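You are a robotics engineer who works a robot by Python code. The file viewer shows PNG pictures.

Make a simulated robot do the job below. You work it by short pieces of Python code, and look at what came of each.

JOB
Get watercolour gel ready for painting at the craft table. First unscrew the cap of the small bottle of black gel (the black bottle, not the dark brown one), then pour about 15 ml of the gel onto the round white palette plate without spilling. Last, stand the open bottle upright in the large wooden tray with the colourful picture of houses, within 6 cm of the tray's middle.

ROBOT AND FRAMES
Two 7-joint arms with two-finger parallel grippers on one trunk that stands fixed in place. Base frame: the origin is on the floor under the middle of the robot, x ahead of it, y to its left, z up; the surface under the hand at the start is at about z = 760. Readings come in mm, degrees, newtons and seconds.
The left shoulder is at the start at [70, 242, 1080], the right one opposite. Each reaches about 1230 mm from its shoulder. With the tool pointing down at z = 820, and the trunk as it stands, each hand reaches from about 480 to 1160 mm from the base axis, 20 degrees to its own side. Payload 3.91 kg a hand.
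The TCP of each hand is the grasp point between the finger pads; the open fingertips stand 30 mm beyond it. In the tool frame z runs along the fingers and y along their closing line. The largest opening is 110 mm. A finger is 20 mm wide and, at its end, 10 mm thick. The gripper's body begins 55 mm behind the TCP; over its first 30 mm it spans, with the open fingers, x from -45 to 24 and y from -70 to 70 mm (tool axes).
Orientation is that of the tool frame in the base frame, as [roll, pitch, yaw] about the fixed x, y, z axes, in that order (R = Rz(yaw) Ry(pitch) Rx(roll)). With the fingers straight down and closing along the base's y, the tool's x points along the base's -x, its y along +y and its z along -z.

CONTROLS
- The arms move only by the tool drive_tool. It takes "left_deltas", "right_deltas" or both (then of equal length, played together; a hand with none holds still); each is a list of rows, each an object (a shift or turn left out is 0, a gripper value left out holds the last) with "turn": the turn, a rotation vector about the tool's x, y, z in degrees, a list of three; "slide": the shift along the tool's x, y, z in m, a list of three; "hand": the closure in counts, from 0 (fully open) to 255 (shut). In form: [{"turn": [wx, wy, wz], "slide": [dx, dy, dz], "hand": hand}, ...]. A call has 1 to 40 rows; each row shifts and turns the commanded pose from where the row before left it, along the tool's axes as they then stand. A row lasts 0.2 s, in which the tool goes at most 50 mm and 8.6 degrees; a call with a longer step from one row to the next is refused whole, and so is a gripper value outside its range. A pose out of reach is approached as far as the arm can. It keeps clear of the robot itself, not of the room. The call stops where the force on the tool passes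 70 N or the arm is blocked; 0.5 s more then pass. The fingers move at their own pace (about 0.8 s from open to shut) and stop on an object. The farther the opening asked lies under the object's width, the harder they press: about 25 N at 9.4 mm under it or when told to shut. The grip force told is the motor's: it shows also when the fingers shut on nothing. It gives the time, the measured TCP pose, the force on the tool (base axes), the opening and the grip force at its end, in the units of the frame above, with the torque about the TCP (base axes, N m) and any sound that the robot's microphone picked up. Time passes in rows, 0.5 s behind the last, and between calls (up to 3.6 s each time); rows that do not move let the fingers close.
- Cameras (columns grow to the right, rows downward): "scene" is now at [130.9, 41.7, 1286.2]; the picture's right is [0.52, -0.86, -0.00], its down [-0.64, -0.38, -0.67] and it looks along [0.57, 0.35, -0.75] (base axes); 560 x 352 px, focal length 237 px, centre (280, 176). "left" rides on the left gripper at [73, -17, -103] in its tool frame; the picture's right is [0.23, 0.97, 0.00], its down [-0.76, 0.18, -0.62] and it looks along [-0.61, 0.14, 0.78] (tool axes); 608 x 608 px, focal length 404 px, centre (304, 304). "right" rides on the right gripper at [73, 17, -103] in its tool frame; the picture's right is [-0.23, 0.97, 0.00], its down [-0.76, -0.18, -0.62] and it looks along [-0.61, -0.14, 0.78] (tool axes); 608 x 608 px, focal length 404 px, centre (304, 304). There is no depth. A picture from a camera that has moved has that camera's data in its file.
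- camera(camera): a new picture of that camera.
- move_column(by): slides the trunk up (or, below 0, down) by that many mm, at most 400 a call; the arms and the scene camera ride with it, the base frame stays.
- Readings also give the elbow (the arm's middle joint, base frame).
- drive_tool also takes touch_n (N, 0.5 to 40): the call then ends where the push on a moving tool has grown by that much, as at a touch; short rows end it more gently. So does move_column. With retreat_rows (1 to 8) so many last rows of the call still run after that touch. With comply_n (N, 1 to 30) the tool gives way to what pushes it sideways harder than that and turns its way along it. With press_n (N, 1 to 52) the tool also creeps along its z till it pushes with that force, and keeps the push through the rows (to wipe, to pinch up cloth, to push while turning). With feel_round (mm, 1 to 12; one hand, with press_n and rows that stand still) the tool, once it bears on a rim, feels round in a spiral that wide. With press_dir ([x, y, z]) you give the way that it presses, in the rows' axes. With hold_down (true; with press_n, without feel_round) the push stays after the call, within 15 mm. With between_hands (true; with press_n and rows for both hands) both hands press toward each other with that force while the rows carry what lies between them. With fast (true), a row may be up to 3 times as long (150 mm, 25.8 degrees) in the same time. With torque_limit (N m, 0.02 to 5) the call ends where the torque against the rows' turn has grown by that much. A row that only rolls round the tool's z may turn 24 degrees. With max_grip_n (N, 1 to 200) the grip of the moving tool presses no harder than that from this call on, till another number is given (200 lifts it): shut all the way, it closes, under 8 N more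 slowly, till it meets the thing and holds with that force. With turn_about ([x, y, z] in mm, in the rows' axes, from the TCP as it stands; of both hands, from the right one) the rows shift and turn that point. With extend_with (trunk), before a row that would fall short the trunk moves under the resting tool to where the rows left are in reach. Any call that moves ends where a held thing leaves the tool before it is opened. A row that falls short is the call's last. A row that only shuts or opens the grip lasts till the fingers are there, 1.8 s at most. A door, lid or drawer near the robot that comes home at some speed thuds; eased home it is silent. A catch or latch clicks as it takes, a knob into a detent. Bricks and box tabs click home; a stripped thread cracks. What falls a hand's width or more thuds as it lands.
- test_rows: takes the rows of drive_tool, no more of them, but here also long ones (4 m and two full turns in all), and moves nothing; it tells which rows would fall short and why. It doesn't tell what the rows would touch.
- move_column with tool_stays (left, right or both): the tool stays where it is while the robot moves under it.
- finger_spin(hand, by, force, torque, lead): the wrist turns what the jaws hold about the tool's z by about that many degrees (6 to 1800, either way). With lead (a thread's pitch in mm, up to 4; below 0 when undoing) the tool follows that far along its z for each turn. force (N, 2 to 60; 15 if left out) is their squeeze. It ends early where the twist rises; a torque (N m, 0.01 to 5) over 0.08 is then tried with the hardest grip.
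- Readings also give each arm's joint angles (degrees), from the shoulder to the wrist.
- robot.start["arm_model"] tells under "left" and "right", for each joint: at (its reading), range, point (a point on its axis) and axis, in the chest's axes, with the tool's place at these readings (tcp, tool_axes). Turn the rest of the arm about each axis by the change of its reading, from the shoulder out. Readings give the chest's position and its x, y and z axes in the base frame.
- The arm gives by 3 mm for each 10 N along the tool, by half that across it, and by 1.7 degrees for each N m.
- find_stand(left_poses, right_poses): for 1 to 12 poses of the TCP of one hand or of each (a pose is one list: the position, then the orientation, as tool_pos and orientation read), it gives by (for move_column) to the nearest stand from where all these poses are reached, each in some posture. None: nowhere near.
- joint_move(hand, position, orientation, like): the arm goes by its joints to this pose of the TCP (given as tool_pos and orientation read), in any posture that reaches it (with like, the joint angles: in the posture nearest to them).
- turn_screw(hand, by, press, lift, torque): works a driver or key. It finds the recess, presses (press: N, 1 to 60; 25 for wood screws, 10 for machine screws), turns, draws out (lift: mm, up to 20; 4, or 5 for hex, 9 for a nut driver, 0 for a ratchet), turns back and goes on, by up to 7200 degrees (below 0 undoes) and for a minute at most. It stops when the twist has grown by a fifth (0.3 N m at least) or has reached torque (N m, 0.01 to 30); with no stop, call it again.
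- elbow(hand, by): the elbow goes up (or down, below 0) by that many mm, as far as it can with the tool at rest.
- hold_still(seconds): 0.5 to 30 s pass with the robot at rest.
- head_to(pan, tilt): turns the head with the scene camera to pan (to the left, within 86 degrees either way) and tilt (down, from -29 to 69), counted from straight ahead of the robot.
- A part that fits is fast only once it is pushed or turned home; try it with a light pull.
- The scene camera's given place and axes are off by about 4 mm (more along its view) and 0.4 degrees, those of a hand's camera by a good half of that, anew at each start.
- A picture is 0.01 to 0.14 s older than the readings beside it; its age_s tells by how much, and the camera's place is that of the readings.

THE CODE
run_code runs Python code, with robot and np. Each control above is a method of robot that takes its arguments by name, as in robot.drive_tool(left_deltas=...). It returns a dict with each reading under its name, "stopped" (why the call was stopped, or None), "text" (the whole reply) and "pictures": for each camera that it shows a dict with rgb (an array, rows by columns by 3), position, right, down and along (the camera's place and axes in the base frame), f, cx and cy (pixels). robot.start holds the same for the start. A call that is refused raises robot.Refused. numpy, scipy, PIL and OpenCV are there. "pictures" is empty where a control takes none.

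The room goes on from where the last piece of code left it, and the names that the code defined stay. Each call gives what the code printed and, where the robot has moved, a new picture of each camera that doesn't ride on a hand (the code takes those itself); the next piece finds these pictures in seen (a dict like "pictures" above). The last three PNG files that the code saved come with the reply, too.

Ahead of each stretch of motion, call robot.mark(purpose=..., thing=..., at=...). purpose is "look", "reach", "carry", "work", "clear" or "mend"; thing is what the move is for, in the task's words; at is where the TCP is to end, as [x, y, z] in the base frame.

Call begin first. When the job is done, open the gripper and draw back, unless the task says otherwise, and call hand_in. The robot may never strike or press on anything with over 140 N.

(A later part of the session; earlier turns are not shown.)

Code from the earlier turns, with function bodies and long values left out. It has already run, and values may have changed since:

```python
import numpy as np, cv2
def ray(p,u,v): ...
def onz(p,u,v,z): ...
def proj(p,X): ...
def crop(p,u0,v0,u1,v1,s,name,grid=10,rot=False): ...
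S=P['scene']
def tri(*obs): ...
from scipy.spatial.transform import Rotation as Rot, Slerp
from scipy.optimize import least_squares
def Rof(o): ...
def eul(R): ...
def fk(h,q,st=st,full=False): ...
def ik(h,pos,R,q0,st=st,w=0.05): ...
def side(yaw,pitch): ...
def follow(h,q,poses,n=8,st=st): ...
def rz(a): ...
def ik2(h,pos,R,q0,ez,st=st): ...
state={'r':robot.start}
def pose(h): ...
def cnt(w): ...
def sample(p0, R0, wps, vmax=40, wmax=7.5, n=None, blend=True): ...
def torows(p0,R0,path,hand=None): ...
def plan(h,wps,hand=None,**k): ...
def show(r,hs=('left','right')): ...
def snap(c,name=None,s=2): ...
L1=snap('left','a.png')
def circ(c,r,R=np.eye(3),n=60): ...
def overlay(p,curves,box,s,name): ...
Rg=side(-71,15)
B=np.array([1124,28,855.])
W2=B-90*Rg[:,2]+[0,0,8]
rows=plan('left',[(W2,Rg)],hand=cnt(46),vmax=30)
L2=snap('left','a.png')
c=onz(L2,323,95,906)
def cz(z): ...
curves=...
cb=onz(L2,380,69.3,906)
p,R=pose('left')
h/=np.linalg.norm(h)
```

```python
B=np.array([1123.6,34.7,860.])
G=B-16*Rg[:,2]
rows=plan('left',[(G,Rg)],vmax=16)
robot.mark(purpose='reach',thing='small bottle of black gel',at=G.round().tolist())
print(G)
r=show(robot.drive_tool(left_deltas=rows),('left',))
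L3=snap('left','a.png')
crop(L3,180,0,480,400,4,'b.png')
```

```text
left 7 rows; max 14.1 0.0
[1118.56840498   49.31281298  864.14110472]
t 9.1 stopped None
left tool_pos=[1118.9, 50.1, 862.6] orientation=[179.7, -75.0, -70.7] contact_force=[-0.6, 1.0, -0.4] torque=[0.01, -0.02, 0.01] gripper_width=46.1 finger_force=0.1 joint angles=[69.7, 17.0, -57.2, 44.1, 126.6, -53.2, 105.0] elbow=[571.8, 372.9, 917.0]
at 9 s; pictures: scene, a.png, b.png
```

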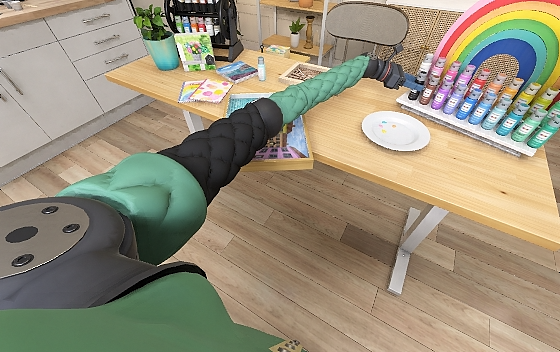

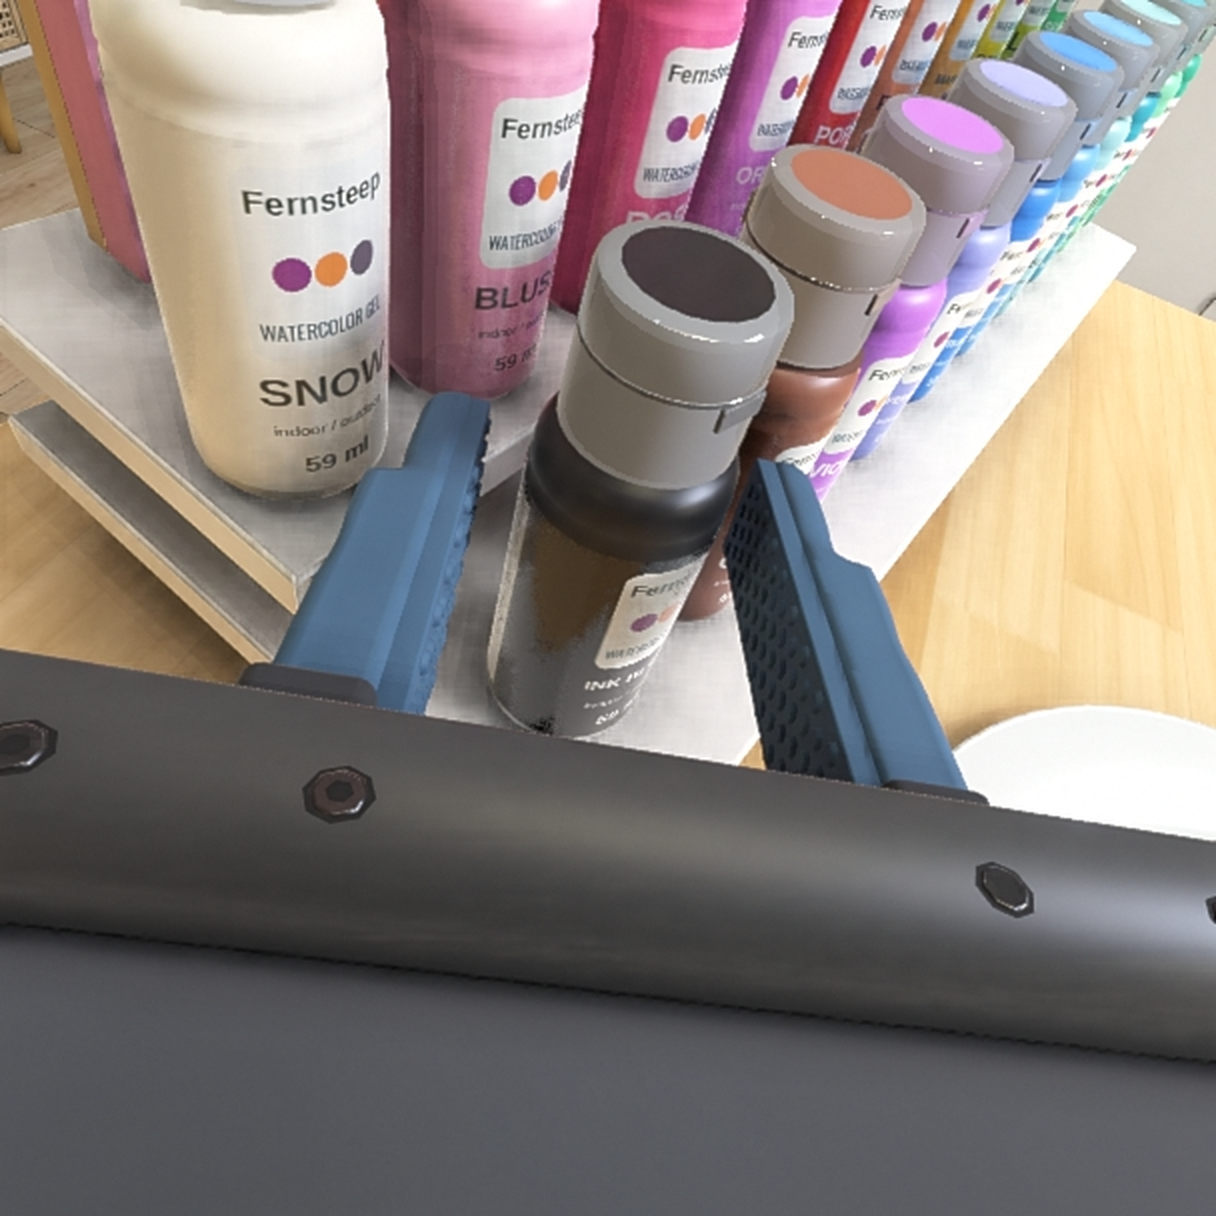

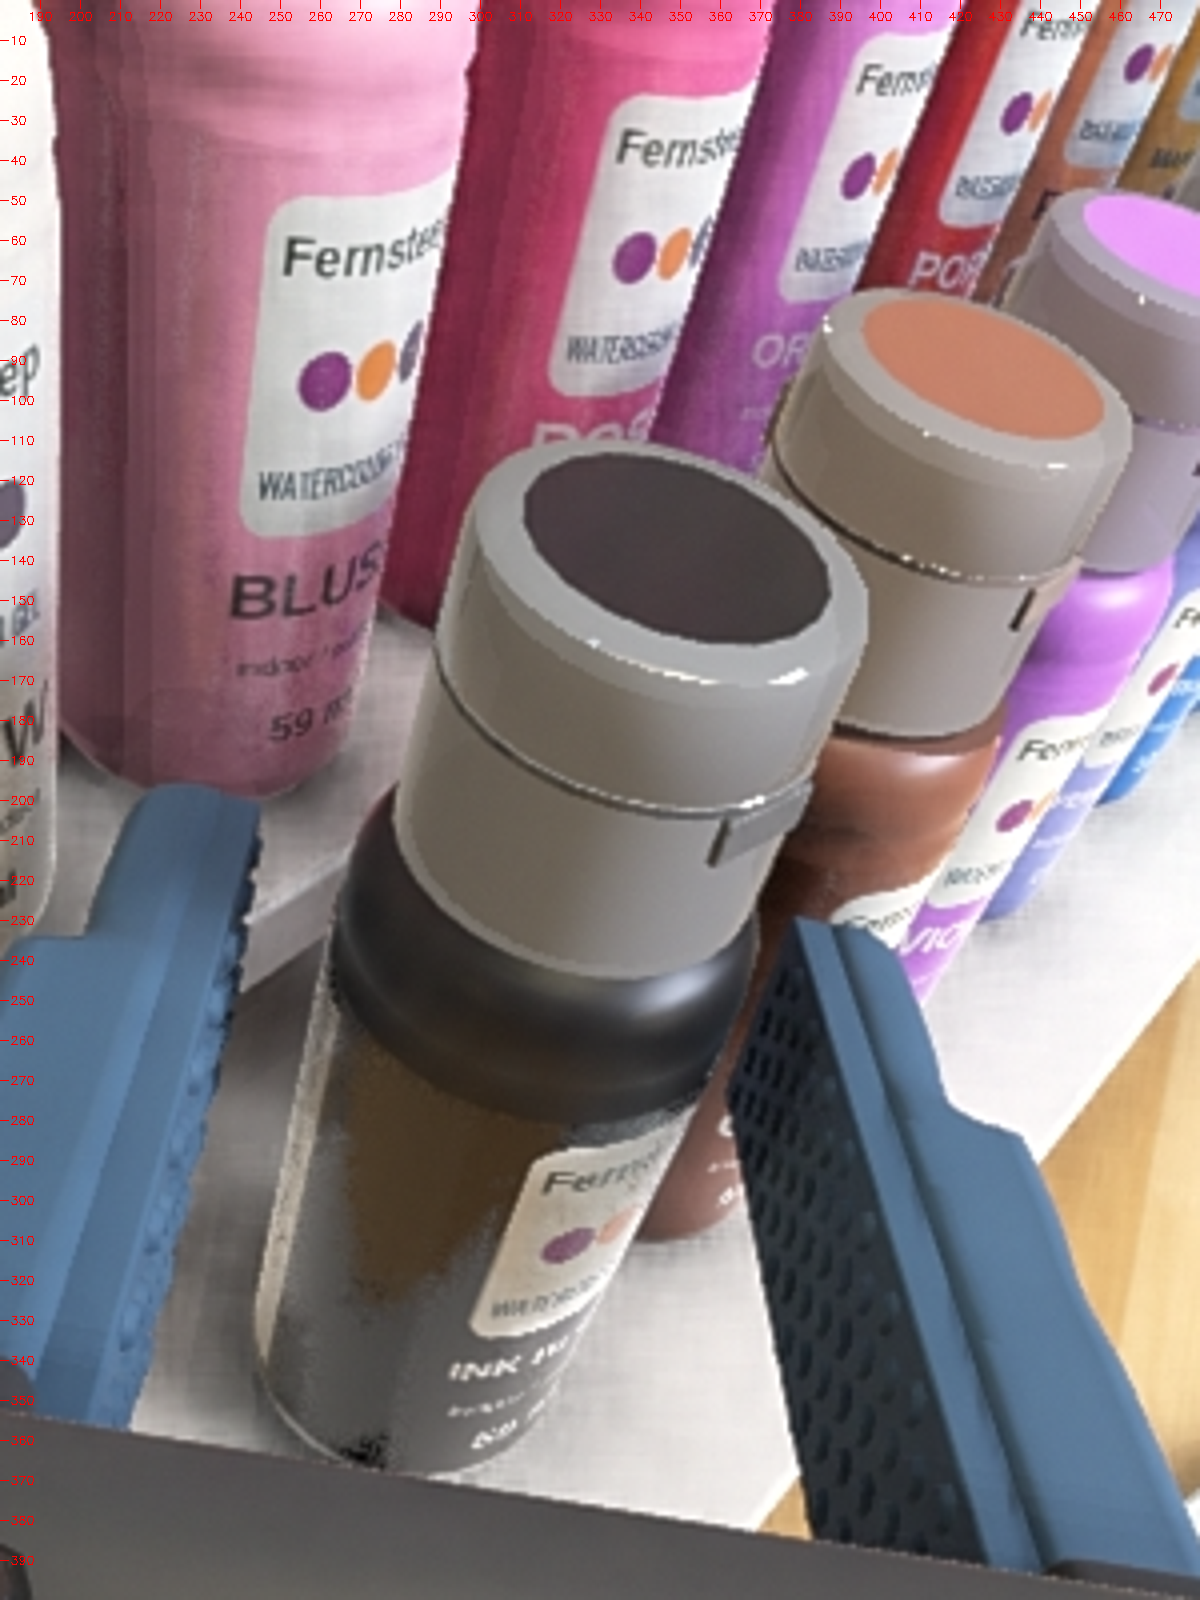

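```python
p,R=pose('left')
def ellc(pic,seed,tol=28):
    img=pic['rgb'].astype(np.uint8).copy();m=np.zeros((img.shape[0]+2,img.shape[1]+2),np.uint8)
    cv2.floodFill(img,m,seed,(0,0,0),(tol,)*3,(tol,)*3,cv2.FLOODFILL_FIXED_RANGE|cv2.FLOODFILL_MASK_ONLY|4)
    ys,xs=np.nonzero(m[1:-1,1:-1]);return xs.mean()+.5,ys.mean()+.5,len(xs)
e1,e2,e3=ellc(L1,(287,164)),ellc(L2,(323,95)),ellc(L3,(349,137));print(e1,e2,e3)
for obs in [((L1,*e1[:2]),(L3,*e3[:2])),((L2,*e2[:2]),(L3,*e3[:2])),((L1,*e1[:2]),(L2,*e2[:2]),(L3,*e3[:2]))]:
    X,res=tri(*obs);print(X,res,'axis in tool',(R.T@(np.array([X[0],X[1],858.5])-p)).round(1))
print('dot',tri((L2,317.8,224.6),(L3,333,307.5),(L1,287,237.2)))
print('whitedot',tri((L2,201.8,96.3),(L3,165.3,134.6),(L1,219.7,159)))
print('step',tri((L2,184.5,210.5),(L3,147.5,289)))
print('brown',tri((L2,380,69.3),(L3,425.5,91.5),(L1,329.8,145.3)))
```

```text
(np.float64(287.4102564102564), np.float64(164.0179487179487), 390) (np.float64(322.8564862104188), np.float64(95.4632277834525), 979) (np.float64(349.1108979278588), np.float64(137.34535686876438), 2606)
[1124.7   27.9  902.1] [0.6, 0.6] axis in tool [ 2.   1.7 23.2]
[1125.3   22.8  900.4] [0.7, 0.7] axis in tool [ 3.3  2.8 28. ]
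[1123.8   30.2  903.9] [0.7, 0.9, 0.9] axis in tool [ 1.3  1.8 20.8]
dot (array([1107.7,   39.1,  848.1]), [1.2, 1.4, 0.3])
whitedot (array([1167. ,   49.6,  894.9]), [0.6, 1.1, 0.6])
step (array([1166.3,   65.4,  846.1]), [0.9, 0.9])
brown (array([1110.7,  -13.7,  904.5]), [0.8, 1.0, 1.0])
at 9 s; pictures: none, as the robot has not moved
```

```python
def cen(pic,uv,tol=22):
    e=ellc(pic,(int(uv[0]),int(uv[1])),tol);return e
marks={
 'blackcap':[(287,164),(323,95),(349,137)],
 'browncap':[(329.8,145.3),(380,69.3),(425.5,91.5)],
 'violetcap':[(362.5,129.5),(422.5,51),(476,62)],
 'lilcap':[(394,115.5),(455,36),(512,41)],
 'bluecap':[(421,104),(482,24),(540,25)],
}
obs=[]
pics=[L1,L2,L3]
for n,uvs in marks.items():
    es=[cen(p_,uv) for p_,uv in zip(pics,uvs)];print(n,np.round(es,1).tolist());obs.append([e[:2] for e in es])
man={'w_or':[(219.7,159),(201.8,96.3),(165.3,134.6)],'w_pu':[(212.5,159.8),(189.7,97.3),(145.7,137)],'p_or':[(266.5,141.4),(274,71.7),(273.7,92.8)],'p_pu':[(260.7,142.5),(265,73.2),(261.2,95.2)],
 'r_pu':[(301.8,126.3),(322,53),(338.5,64.3)],'b_pu':[(281,238.3),(308.2,227.3),(321.7,311.3)],'v_pu':[(352.8,197),(397.3,161.7),(433.3,204)],'rackR':[(495,153.5),(532.5,110),(568,123.5)],
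 'low':[(132.5,188.5),(66,167),(4,210)]}
for n,v in man.items(): obs.append(v)
obs=np.array(obs,float);names=list(marks)+list(man)
def campose(p_,d):
    Rc=np.c_[p_['right'],p_['down'],p_['along']]@Rot.from_rotvec(np.radians(d[3:])).as_matrix()
    return dict(position=p_['position']+d[:3],right=Rc[:,0],down=Rc[:,1],along=Rc[:,2],f=p_['f'],cx=p_['cx'],cy=p_['cy'])
X0=np.array([tri(*[(p_,*o) for p_,o in zip(pics,ob)])[0] for ob in obs])
def f(x):
    cs=[campose(pics[0],x[:6]),campose(pics[1],x[6:12]),pics[2]];X=x[12:].reshape(-1,3)
    res=[(proj(c_,X[i])-obs[i,j])/0.4 for i in range(len(X)) for j,c_ in enumerate(cs)]
    return np.r_[np.ravel(res),x[:3]/1.0,x[3:6]/0.3,x[6:9]/1.0,x[9:12]/0.3]
s=least_squares(f,np.r_[np.zeros(12),X0.ravel()],loss='soft_l1')
print(s.x[:12].round(2));X=s.x[12:].reshape(-1,3)
for i,n in enumerate(names): print(n,X[i].round(1),(s.fun[6*i:6*i+6]*.4).round(1))
print('axis in tool',(R.T@(np.array([X[0,0],X[0,1],858.5])-p)).round(1),'brown',(R.T@(np.array([X[1,0],X[1,1],858.5])-p)).round(1))
```

```text
blackcap [[287.4, 163.9, 381.0], [322.8, 95.5, 968.0], [349.1, 137.3, 2592.0]]
browncap [[329.5, 145.3, 302.0], [379.8, 69.9, 628.0], [425.7, 92.0, 1344.0]]
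violetcap [[364.8, 129.6, 265.0], [422.5, 51.4, 433.0], [476.2, 62.7, 783.0]]
lilcap [[394.8, 116.2, 212.0], [455.3, 36.6, 307.0], [512.3, 41.7, 483.0]]
bluecap [[421.0, 104.3, 143.0], [482.2, 24.6, 194.0], [539.3, 25.8, 298.0]]
[ 0.91 -0.18  0.42 -0.   -0.22 -0.09  1.74  0.91  0.52 -0.1  -0.03 -0.  ]
blackcap [1124.1   34.5  906.4] [-0.  -0.1 -0.1  0.1  0.1 -0.1]
browncap [1111.5   -8.8  906.5] [-0.  -0.2 -0.1  0.1  0.1  0. ]
violetcap [1099.   -51.4  906.5] [ 0.  -0.1 -0.1 -0.1  0.1  0.1]
lilcap [1086.8  -92.9  906.8] [-0.   0.   0.1 -0.2 -0.1  0.1]
bluecap [1074.6 -134.8  906.9] [ 0.1  0.2 -0.1 -0.2 -0.   0. ]
w_or [1171.9   44.3  890.6] [ 0. -0.  0.  0. -0. -0.]
w_pu [1174.7   49.2  891. ] [-0.  -0.  -0.  -0.1  0.   0. ]
p_or [1158.2    1.3  891.4] [ 0. -0.  0. -0. -0.  0.]
p_pu [1161.     5.4  891. ] [ 0.  -0.   0.1 -0.  -0.1  0.1]
r_pu [1148.2  -39.8  891.1] [-0.  -0.   0.1 -0.1 -0.   0. ]
b_pu [1111.7   46.   850.5] [-0.  0.  0. -0.  0. -0.]
v_pu [1086.1  -41.   850.6] [-0.2  0.2  0.1  0.1 -0.  -0.2]
rackR [ 973.1 -334.7  805.8] [-0.  -0.   0.   0.4  0.  -0.3]
low [1270.1   35.3  802.6] [ 0.1  0.2 -0.   0.1 -0.  -0.2]
axis in tool [ 0.3  0.2 16.9] brown [ 9.8 26.2 52.5]
at 9 s; pictures: none, as the robot has not moved
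```

```python
robot.mark(purpose='reach',thing='small bottle of black gel',at=pose('left')[0].round().tolist())
r=show(robot.drive_tool(left_deltas=[{'hand':255}],max_grip_n=60),('left',))
print(r['text'])
L4=snap('left');crop(L4,180,0,480,400,3,'b.png')
```

```text
t 9.8 stopped None
left tool_pos=[1120.0, 48.6, 863.4] orientation=[179.2, -74.9, -70.5] contact_force=[0.5, 0.5, -0.6] torque=[0.03, 0.03, 0.01] gripper_width=30.5 finger_force=25.0 joint angles=[69.8, 16.9, -57.3, 44.0, 126.5, -53.3, 105.2] elbow=[572.5, 371.6, 918.4]
time: 9.8
left_tool_pos: [1120.0, 48.6, 863.4]
left_orientation: [179.2, -74.9, -70.5]
left_contact_force: [0.5, 0.5, -0.6]
left_mean force: [0.16, -0.06, 0.09]
left_torque: [0.03, 0.03, 0.01]
left_gripper_width: 30.5
left_finger_force: 25.0
left_joint angles: [69.8, 16.9, -57.3, 44.0, 126.5, -53.3, 105.2]
left_elbow: [572.5, 371.6, 918.4]
right_tool_pos: [830.6, -313.2, 1035.6]
right_orientation: [-180.0, -0.1, -179.9]
right_contact_force: [0.5, 0.7, -0.1]
right_mean force: [0.02, 0.18, -0.4]
right_torque: [-0.01, 0.0, 0.0]
right_gripper_width: 110.0
right_finger_force: 0.2
right_joint angles: [78.6, 45.0, -56.2, 93.9, 82.4, -115.6, 44.6]
right_elbow: [469.9, -604.6, 1020.5]
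left joints allow a turn about the tool's z of: [280.0, -70.0]
trunk travel left (down, up): [-525.0, 415.0]
chest position: [12.8, -1.3, 1080.2]
chest axes: [[0.9999, 0.0, -0.012], [0.0001, 1.0, 0.0016], [0.012, -0.0016, 0.9999]]
head pan, tilt: [31.0, 47.7]
at 10 s; pictures: scene, b.png
```

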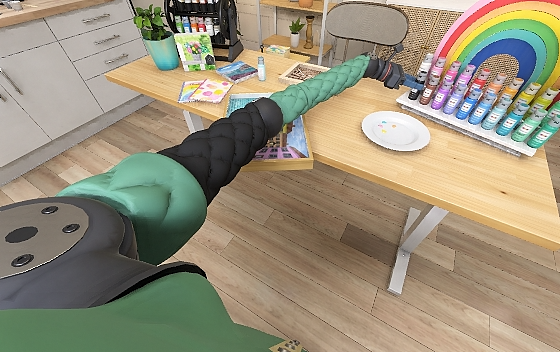

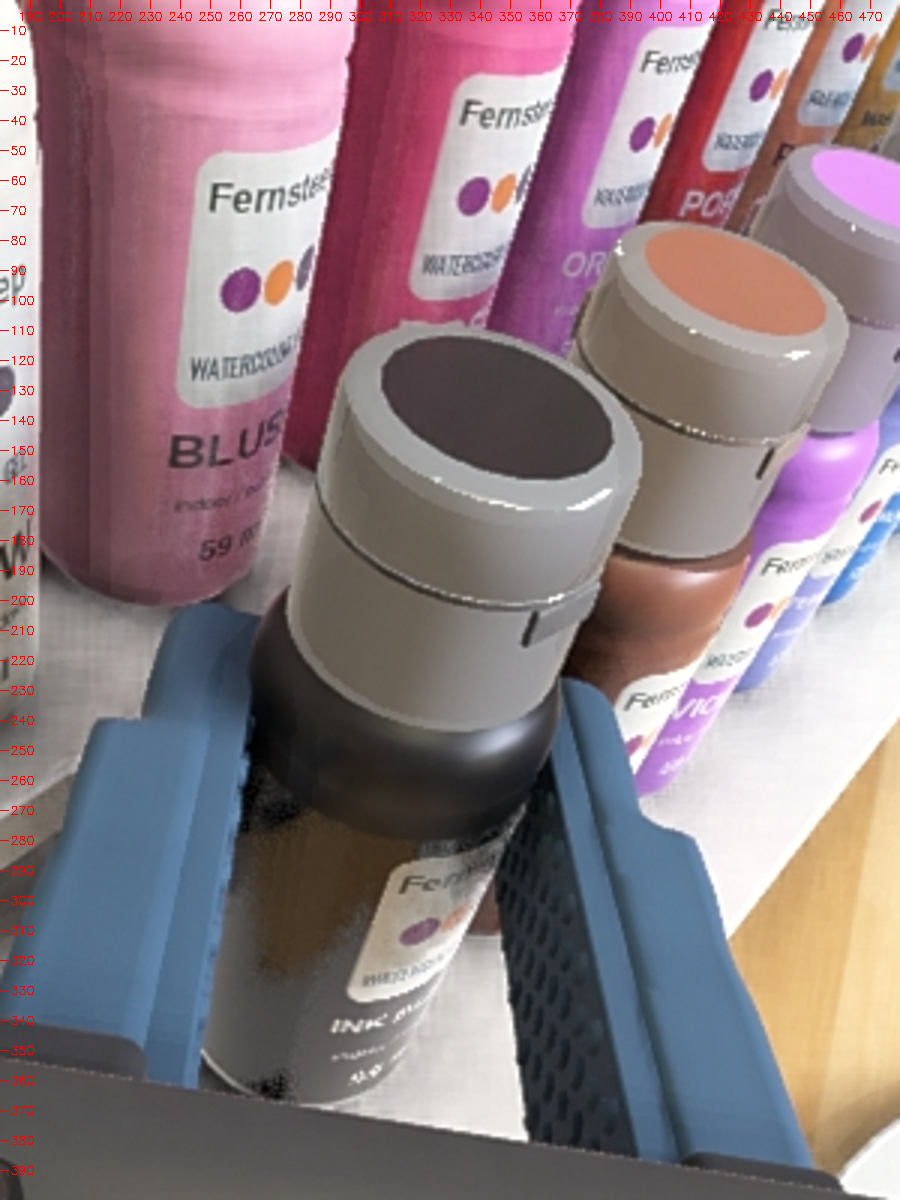

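```python
p4,R4=pose('left')
up_t=R4.T@np.array([0,0,1.])
# cap top of the bottle in the left tool frame (camera offset corrected)
top_t=R.T@(np.array([1124.1,34.5,906.4])-p); top_t[1]=0.0
print('up_t',up_t.round(3),'top_t',top_t.round(1))
def Rz(a): return Rot.from_euler('z',a,degrees=True).as_matrix()
RU=Rz(-9)@R4
topU=np.array([905,-10,910.])
pU=topU-RU@top_t
hz=R4[:,2].copy();hz[2]=0;hz/=np.linalg.norm(hz)
pathL=sample(p4,R4,[(p4+[0,0,14]-4*hz,R4),(p4+[-22,30,26],R4),(p4+[-100,15,22],Rz(-4)@R4),(pU,RU)],vmax=25,n=18)
Rdown=Rof([180,0,180])
RC=Rz(60)@Rdown
pr,Rr0=pose('right')
pH=topU+[0,0,65]
pathR=sample(pr,Rr0,[(pH+[-15,-90,25],Rz(45)@Rdown),(pH,RC)],n=18)
rowsL=torows(p4,R4,pathL);rowsR=torows(pr,Rr0,pathR,np.linspace(0,cnt(44),18).round())
for (a,_),(b,_) in zip(pathL,pathR): print(a.round(),b.round())
print(max(np.linalg.norm(r_['turn']) for r_ in rowsR))
print(robot.test_rows(left_deltas=rowsL,right_deltas=rowsR)['text'])
print(ik2('right',topU+[0,0,10],RC,state['r']['right_joint angles'],990))
print(ik2('left',pU,RU,state['r']['left_joint angles'],920))
```

```text
up_t [ 0.965  0.004 -0.26 ] top_t [46.6  0.   4.5]
[1120.   50.  870.] [ 833. -307. 1035.]
[1118.   53.  878.] [ 837. -295. 1034.]
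[1111.   68.  886.] [ 843. -277. 1032.]
[1099.   79.  889.] [ 849. -259. 1030.]
[1085.   78.  889.] [ 855. -241. 1027.]
[1070.   75.  889.] [ 860. -223. 1024.]
[1052.   72.  888.] [ 865. -204. 1021.]
[1035.   67.  886.] [ 870. -185. 1017.]
[1019.   63.  885.] [ 875. -166. 1014.]
[1003.   59.  884.] [ 880. -147. 1010.]
[988.  53. 882.] [ 884. -128. 1006.]
[973.  47. 880.] [ 888. -109. 1002.]
[959.  40. 878.] [892. -90. 998.]
[944.  33. 875.] [896. -70. 993.]
[930.  24. 873.] [899. -50. 987.]
[916.  16. 869.] [902. -30. 981.]
[907.   9. 867.] [904. -17. 977.]
[902.   6. 866.] [905. -10. 975.]
3.914902377079301
every row is in reach
(array([  79.,   18.,  -68.,   76.,   74., -105.,   -7.]), np.float64(0.0), array([ 587., -378.,  990.]))
(array([ 68.,  35., -75.,  85., 135., -37., 113.]), np.float64(0.0), array([504., 527., 920.]))
at 10 s; pictures: scene
```

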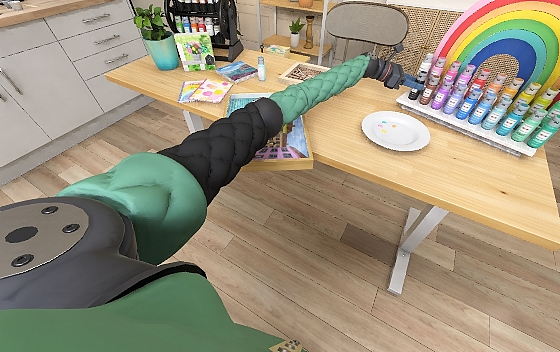

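```python
robot.mark(purpose='carry',thing='small bottle of black gel',at=pU.round().tolist())
r=show(robot.drive_tool(left_deltas=rowsL,right_deltas=rowsR))
L5=snap('left','a.png');R5=snap('right','b.png');S5=snap('scene');crop(S5,300,0,520,170,6,'c.png')
```

```text
t 12.2 stopped stopped in row 10 (left hand): the held thing left the tool; the commanded pose is now the measured one
left tool_pos=[1030.1, 67.0, 883.2] orientation=[179.1, -74.8, -73.5] contact_force=[0.4, 0.1, -0.1] torque=[0.01, -0.02, -0.01] gripper_width=0.0 finger_force=18.4 joint angles=[66.5, 28.7, -60.6, 67.0, 126.7, -47.9, 114.0] elbow=[525.7, 475.4, 897.0]
right tool_pos=[870.5, -179.2, 1012.0] orientation=[180.0, -0.3, -151.1] contact_force=[-0.2, 0.0, -0.3] torque=[0.01, 0.0, 0.01] gripper_width=74.9 finger_force=0.0 joint angles=[89.7, 36.1, -74.9, 87.7, 88.7, -104.8, 22.5] elbow=[529.3, -531.3, 1082.6]
at 12 s; pictures: scene, a.png, b.png, c.png
```

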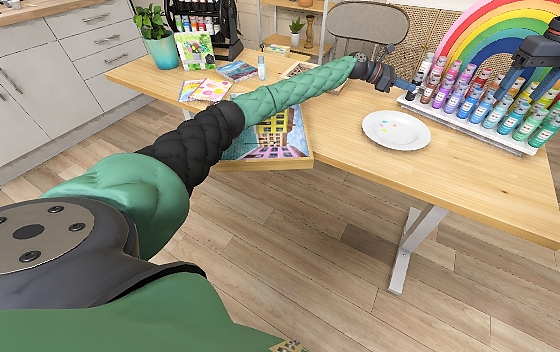

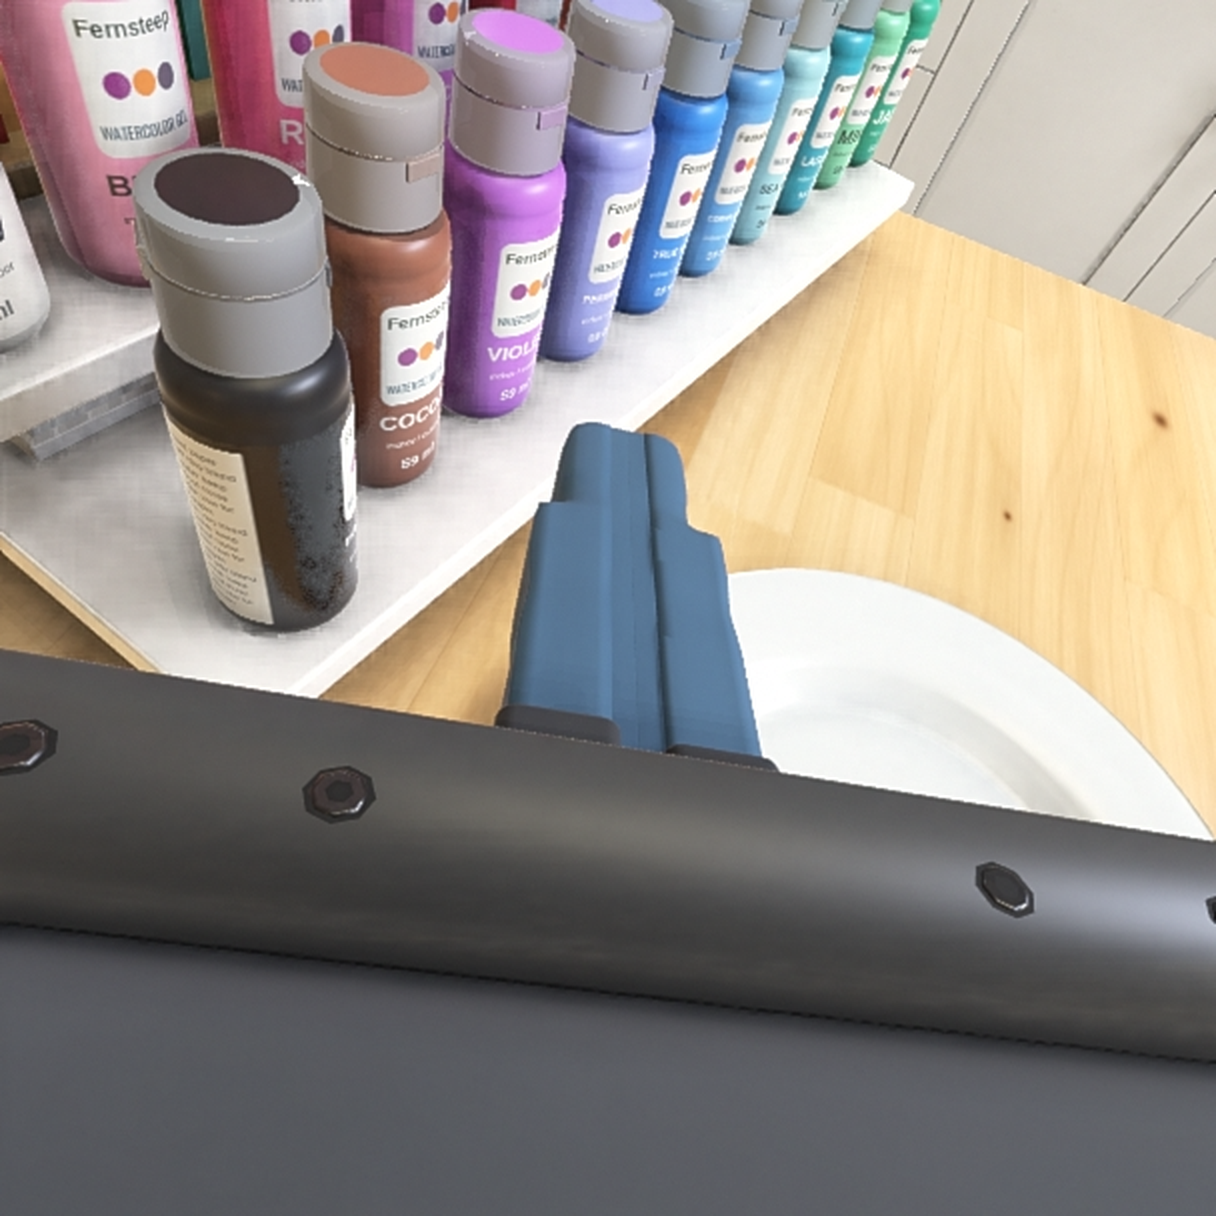

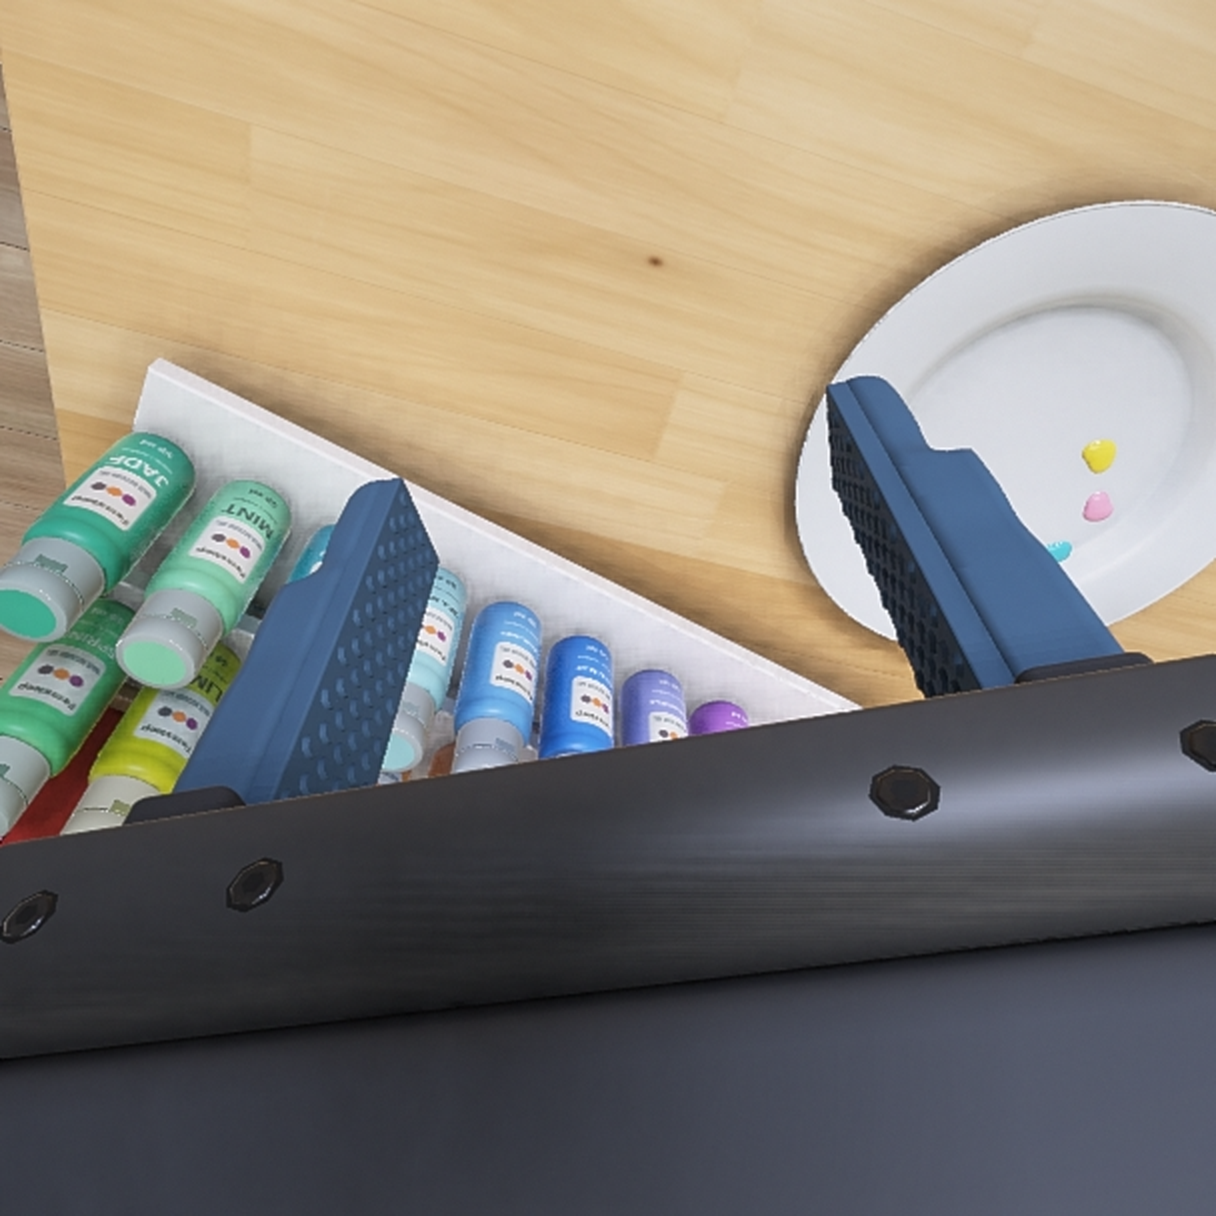

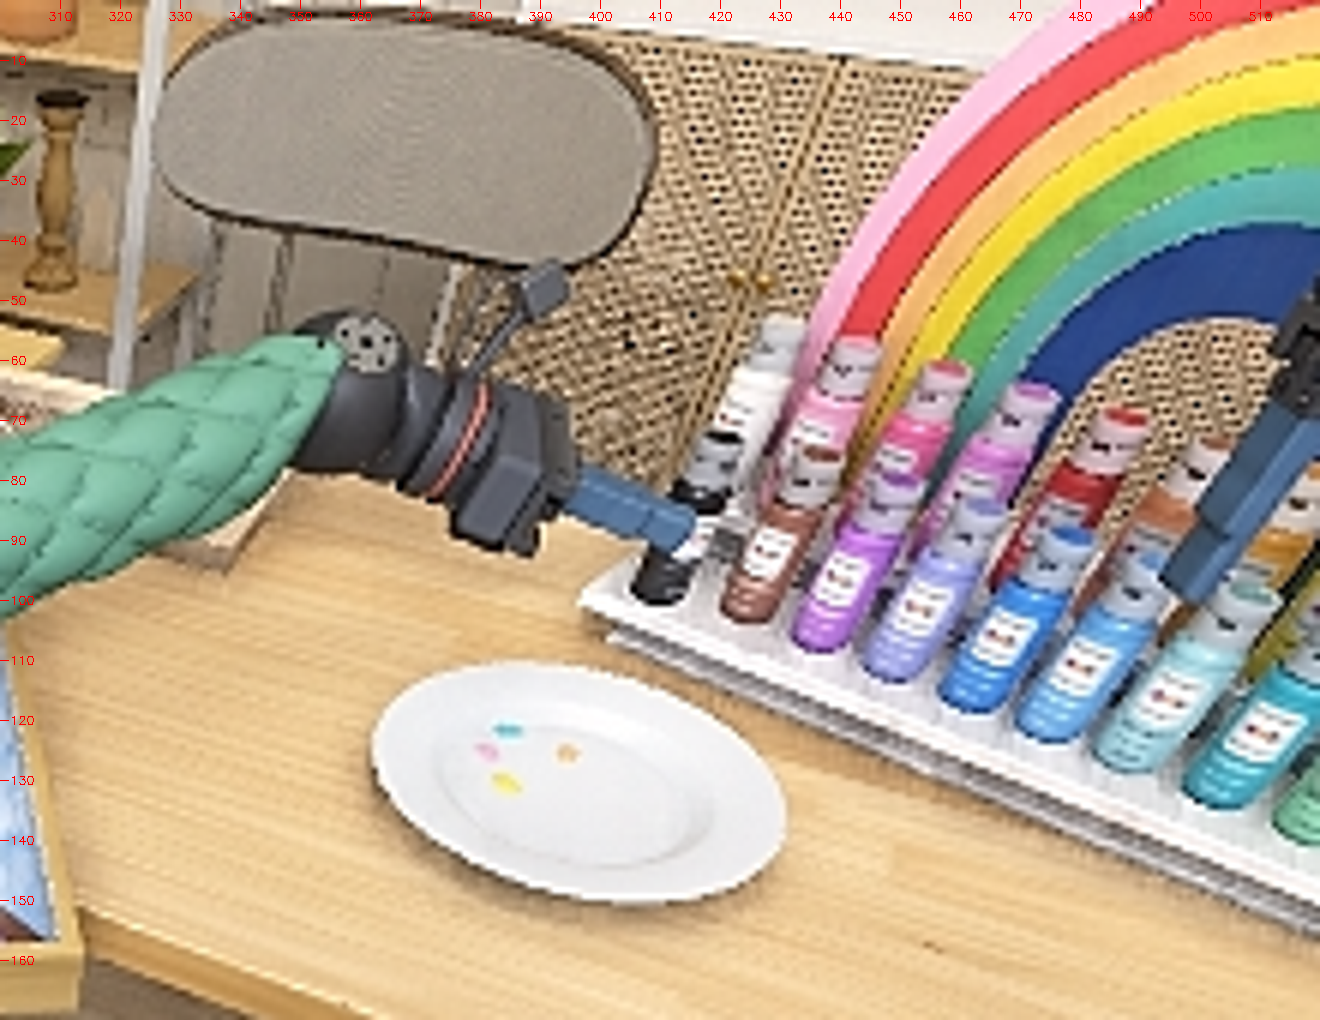

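```python
print(r['text'][:300])
e=ellc(L5,(114,94),22);eb=ellc(L5,(186,33),22);ev=ellc(L5,(257,17),22);print(e,eb,ev)
c5=onz(L5,*e[:2],906.4);cb5=onz(L5,*eb[:2],906.4);cv5=onz(L5,*ev[:2],906.4)
print(c5.round(1),cb5.round(1),cv5.round(1))
def bottle_curves(c,top=906.4):
    z=lambda h:np.array([c[0],c[1],top-102+h])
    return [circ(z(102),10.3),circ(z(100),14.2),circ(z(76.5),14.2),circ(z(70),17),circ(z(2),17)]
overlay(L5,bottle_curves(c5)+bottle_curves(cb5),(40,0,300,340),4,'a.png')
print('scene',onz(S5,420.5,72.8,899),onz(S,424,72.7,899),onz(S5,436.7,75.7,899),onz(S,436.5,76.5,899))
```

```text
time: 12.2
left_tool_pos: [1030.1, 67.0, 883.2]
left_orientation: [179.1, -74.8, -73.5]
left_contact_force: [0.4, 0.1, -0.1]
left_torque: [0.01, -0.02, -0.01]
left_gripper_width: 0.0
left_finger_force: 18.4
left_joint angles: [66.5, 28.7, -60.6, 67.0, 126.7, -47.9, 114.0]
left_elbow: [525.7, 475.4, 
(np.float64(113.21421319796954), np.float64(94.5766497461929), 1970) (np.float64(187.09375), np.float64(35.20161290322581), 992) (np.float64(259.2625786163522), np.float64(16.154088050314463), 636)
[1103.6   46.4  906.4] [1107.8   -6.   906.4] [1095.5  -47.9  906.4]
scene [1096.07434158   44.68311594  899.        ] [1112.76335618   34.8674905   899.        ] [1100.86969834   -7.21890683  899.        ] [1103.85525748   -7.3512701   899.        ]
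at 12 s; pictures: a.png
```

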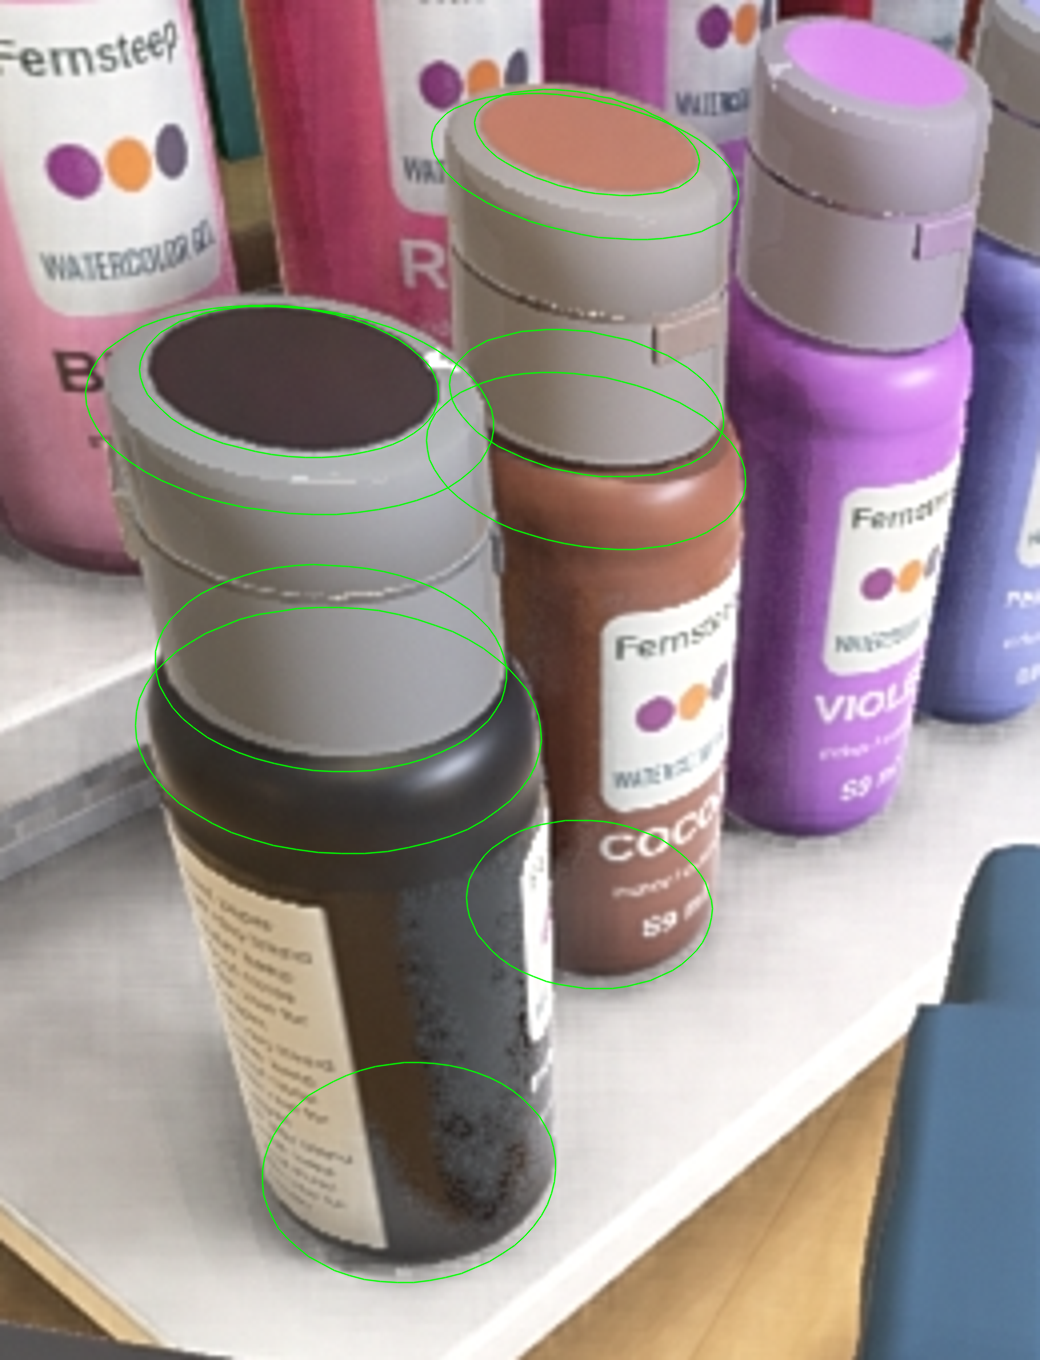

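```python
K=dict(zip(names,X))
def pnp(pic,pts):
    def f(d):
        c_=campose(pic,d);return np.r_[np.ravel([(proj(c_,K[n])-np.array(uv))/0.5 for n,uv in pts.items()]),d[:3]/2,d[3:]/0.4]
    s=least_squares(f,np.zeros(6),loss='soft_l1');print(s.x.round(2),(s.fun[:-6]*.5).round(1));return campose(pic,s.x)|{'rgb':pic['rgb']}
L5c=pnp(L5,{'browncap':eb[:2],'violetcap':ev[:2],'p_or':(72.2,41.3),'p_pu':(58.4,42.7),'v_pu':(259.5,146),'rackR':(457,92.5)})
c5=onz(L5c,*e[:2],906.4);print(c5)
Rg=side(-80,15)
B=np.array([c5[0],c5[1],853.])-1.5*Rg[:,1]
G=B-2*Rg[:,2]
p0,R0=pose('left')
path=sample(p0,R0,[(np.array([1052,108,880.]),side(-77,15)),(G-74*Rg[:,2],Rg),(G-45*Rg[:,2],Rg),(G,Rg)],vmax=17)
hand=[cnt(20),cnt(40)]+[cnt(48)]*(len(path)-2)
rows=torows(p0,R0,path,hand)
for a,Ra in path:
    tips=[a+Ra@np.array([0,y,30]) for y in (-34,-24,24,34)]
    print(a.round(),[round(np.linalg.norm((t-B)[:2])-17.3,1) for t in tips])
print(robot.test_rows(left_deltas=rows)['text'])
```

```text
[ 0.4   1.57  1.38  0.26 -0.28  0.03] [ 0.3 -0.1 -0.2  0.4 -0.8 -0.2  0.2  0.   0.1  0.   0.1 -0.1]
[1107.05469228   45.20122335  906.4       ]
[1032.   74.  883.] [np.float64(20.4), np.float64(29.4), np.float64(75.4), np.float64(85.2)]
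[1036.   86.  882.] [np.float64(21.7), np.float64(29.0), np.float64(71.8), np.float64(81.3)]
[1044.  101.  881.] [np.float64(25.8), np.float64(30.3), np.float64(66.5), np.float64(75.4)]
[1054.  109.  880.] [np.float64(28.0), np.float64(30.1), np.float64(60.0), np.float64(68.3)]
[1072.  114.  877.] [np.float64(30.0), np.float64(28.3), np.float64(47.1), np.float64(54.5)]
[1091.  117.  874.] [np.float64(36.5), np.float64(31.7), np.float64(35.8), np.float64(41.8)]
[1097.  114.  871.] [np.float64(36.6), np.float64(30.7), np.float64(29.6), np.float64(35.2)]
[1100.   95.  866.] [np.float64(23.2), np.float64(15.2), np.float64(14.9), np.float64(22.9)]
[1103.   79.  862.] [np.float64(17.1), np.float64(7.2), np.float64(7.2), np.float64(17.1)]
[1105.   63.  858.] [np.float64(18.4), np.float64(9.1), np.float64(9.1), np.float64(18.4)]
[1107.   53.  855.] [np.float64(23.0), np.float64(15.1), np.float64(15.1), np.float64(23.0)]
[1108.   47.  854.] [np.float64(26.1), np.float64(18.9), np.float64(18.9), np.float64(26.1)]
every row is in reach
at 12 s; pictures: scene
```

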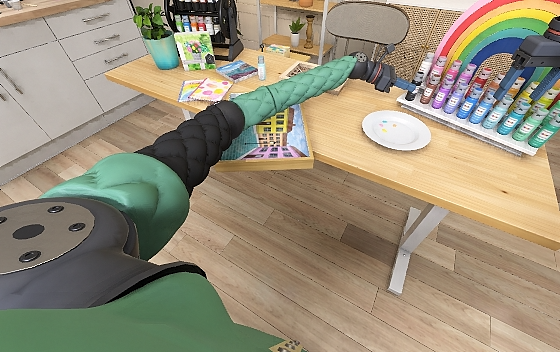

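```python
robot.mark(purpose='mend',thing='small bottle of black gel',at=G.round().tolist())
r=show(robot.elbow(hand='left',by=55),('left',))
p0,R0=pose('left')
path=sample(p0,R0,[(np.array([1052,108,880.]),side(-77,15)),(G-68*Rg[:,2],Rg)],vmax=20)
rows=torows(p0,R0,path,[cnt(20),cnt(40)]+[cnt(48)]*(len(path)-2))
r=show(robot.drive_tool(left_deltas=rows),('left',))
L6=snap('left','a.png')
```

```text
t 13.3 stopped None
left tool_pos=[1030.5, 67.5, 884.5] orientation=[179.2, -74.9, -73.6] contact_force=[0.1, -0.2, 1.3] torque=[0.01, 0.0, -0.02] gripper_width=0.0 finger_force=17.9 joint angles=[73.8, 31.3, -75.2, 67.0, 142.4, -42.6, 106.6] elbow=[535.6, 492.5, 954.3]
t 15.2 stopped None
left tool_pos=[1095.3, 110.7, 870.2] orientation=[-179.0, -75.1, -80.8] contact_force=[1.1, 0.6, -0.5] torque=[0.0, -0.01, -0.02] gripper_width=47.5 finger_force=0.1 joint angles=[73.1, 22.1, -65.8, 43.6, 139.9, -62.7, 97.2] elbow=[565.2, 414.1, 943.8]
at 15 s; pictures: scene, a.png
```

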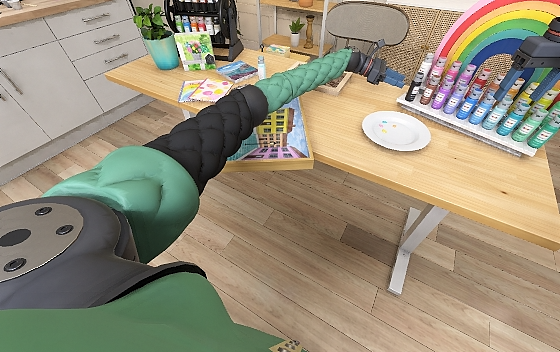

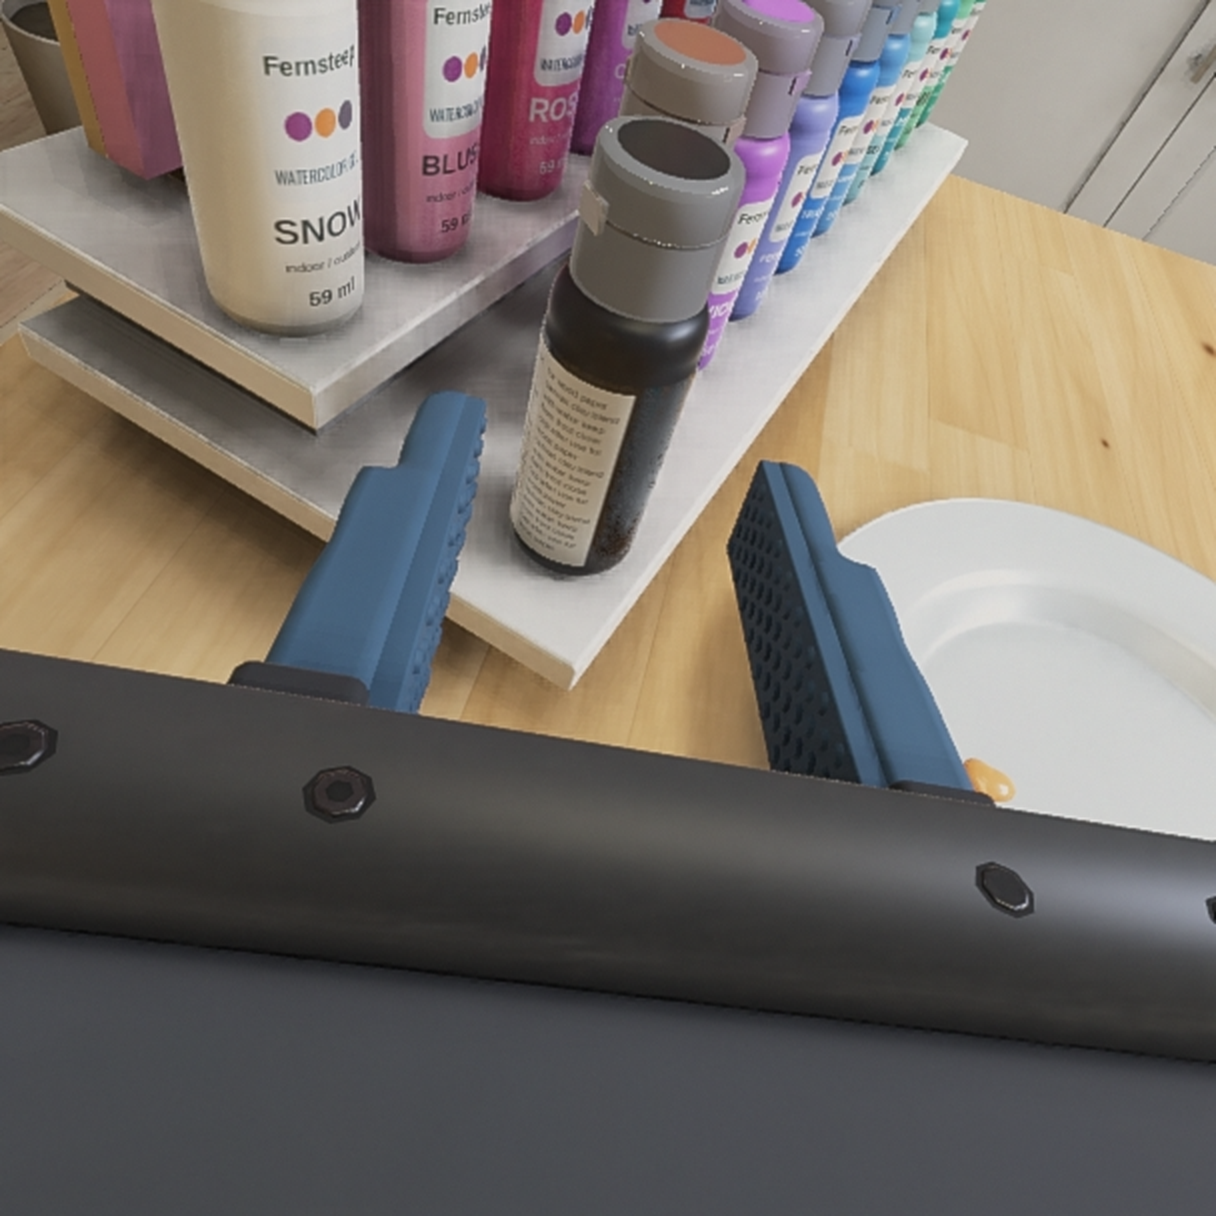

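```python
c6=onz(L6,335,75.2,906.4);print(c6,onz(L6,341.5,20.5,906.4))
p,R=pose('left')
print('in tool',(R.T@(np.array([c6[0],c6[1],853])-p)).round(1), (R.T@(B-p)).round(1))
rows=plan('left',[(G,Rg)],vmax=16)
assert np.linalg.norm((c6-c5)[:2])<6
r=show(robot.drive_tool(left_deltas=rows),('left',))
L7=snap('left');crop(L7,180,60,480,400,4,'b.png')
```

```text
[1106.67523564   44.70110672  906.4       ] [1113.69438695   -7.51285416  906.4       ]
in tool [ 0.6  0.5 69.1] [ 0.5 -1.4 68.7]
left 7 rows; max 13.4 0.1
t 17.0 stopped None
left tool_pos=[1109.0, 48.7, 853.0] orientation=[179.4, -75.0, -79.4] contact_force=[-0.1, -0.5, 0.2] torque=[-0.01, 0.01, 0.01] gripper_width=47.5 finger_force=0.1 joint angles=[73.3, 15.5, -65.0, 37.2, 138.0, -62.3, 96.2] elbow=[583.4, 357.0, 947.3]
at 17 s; pictures: scene, b.png
```

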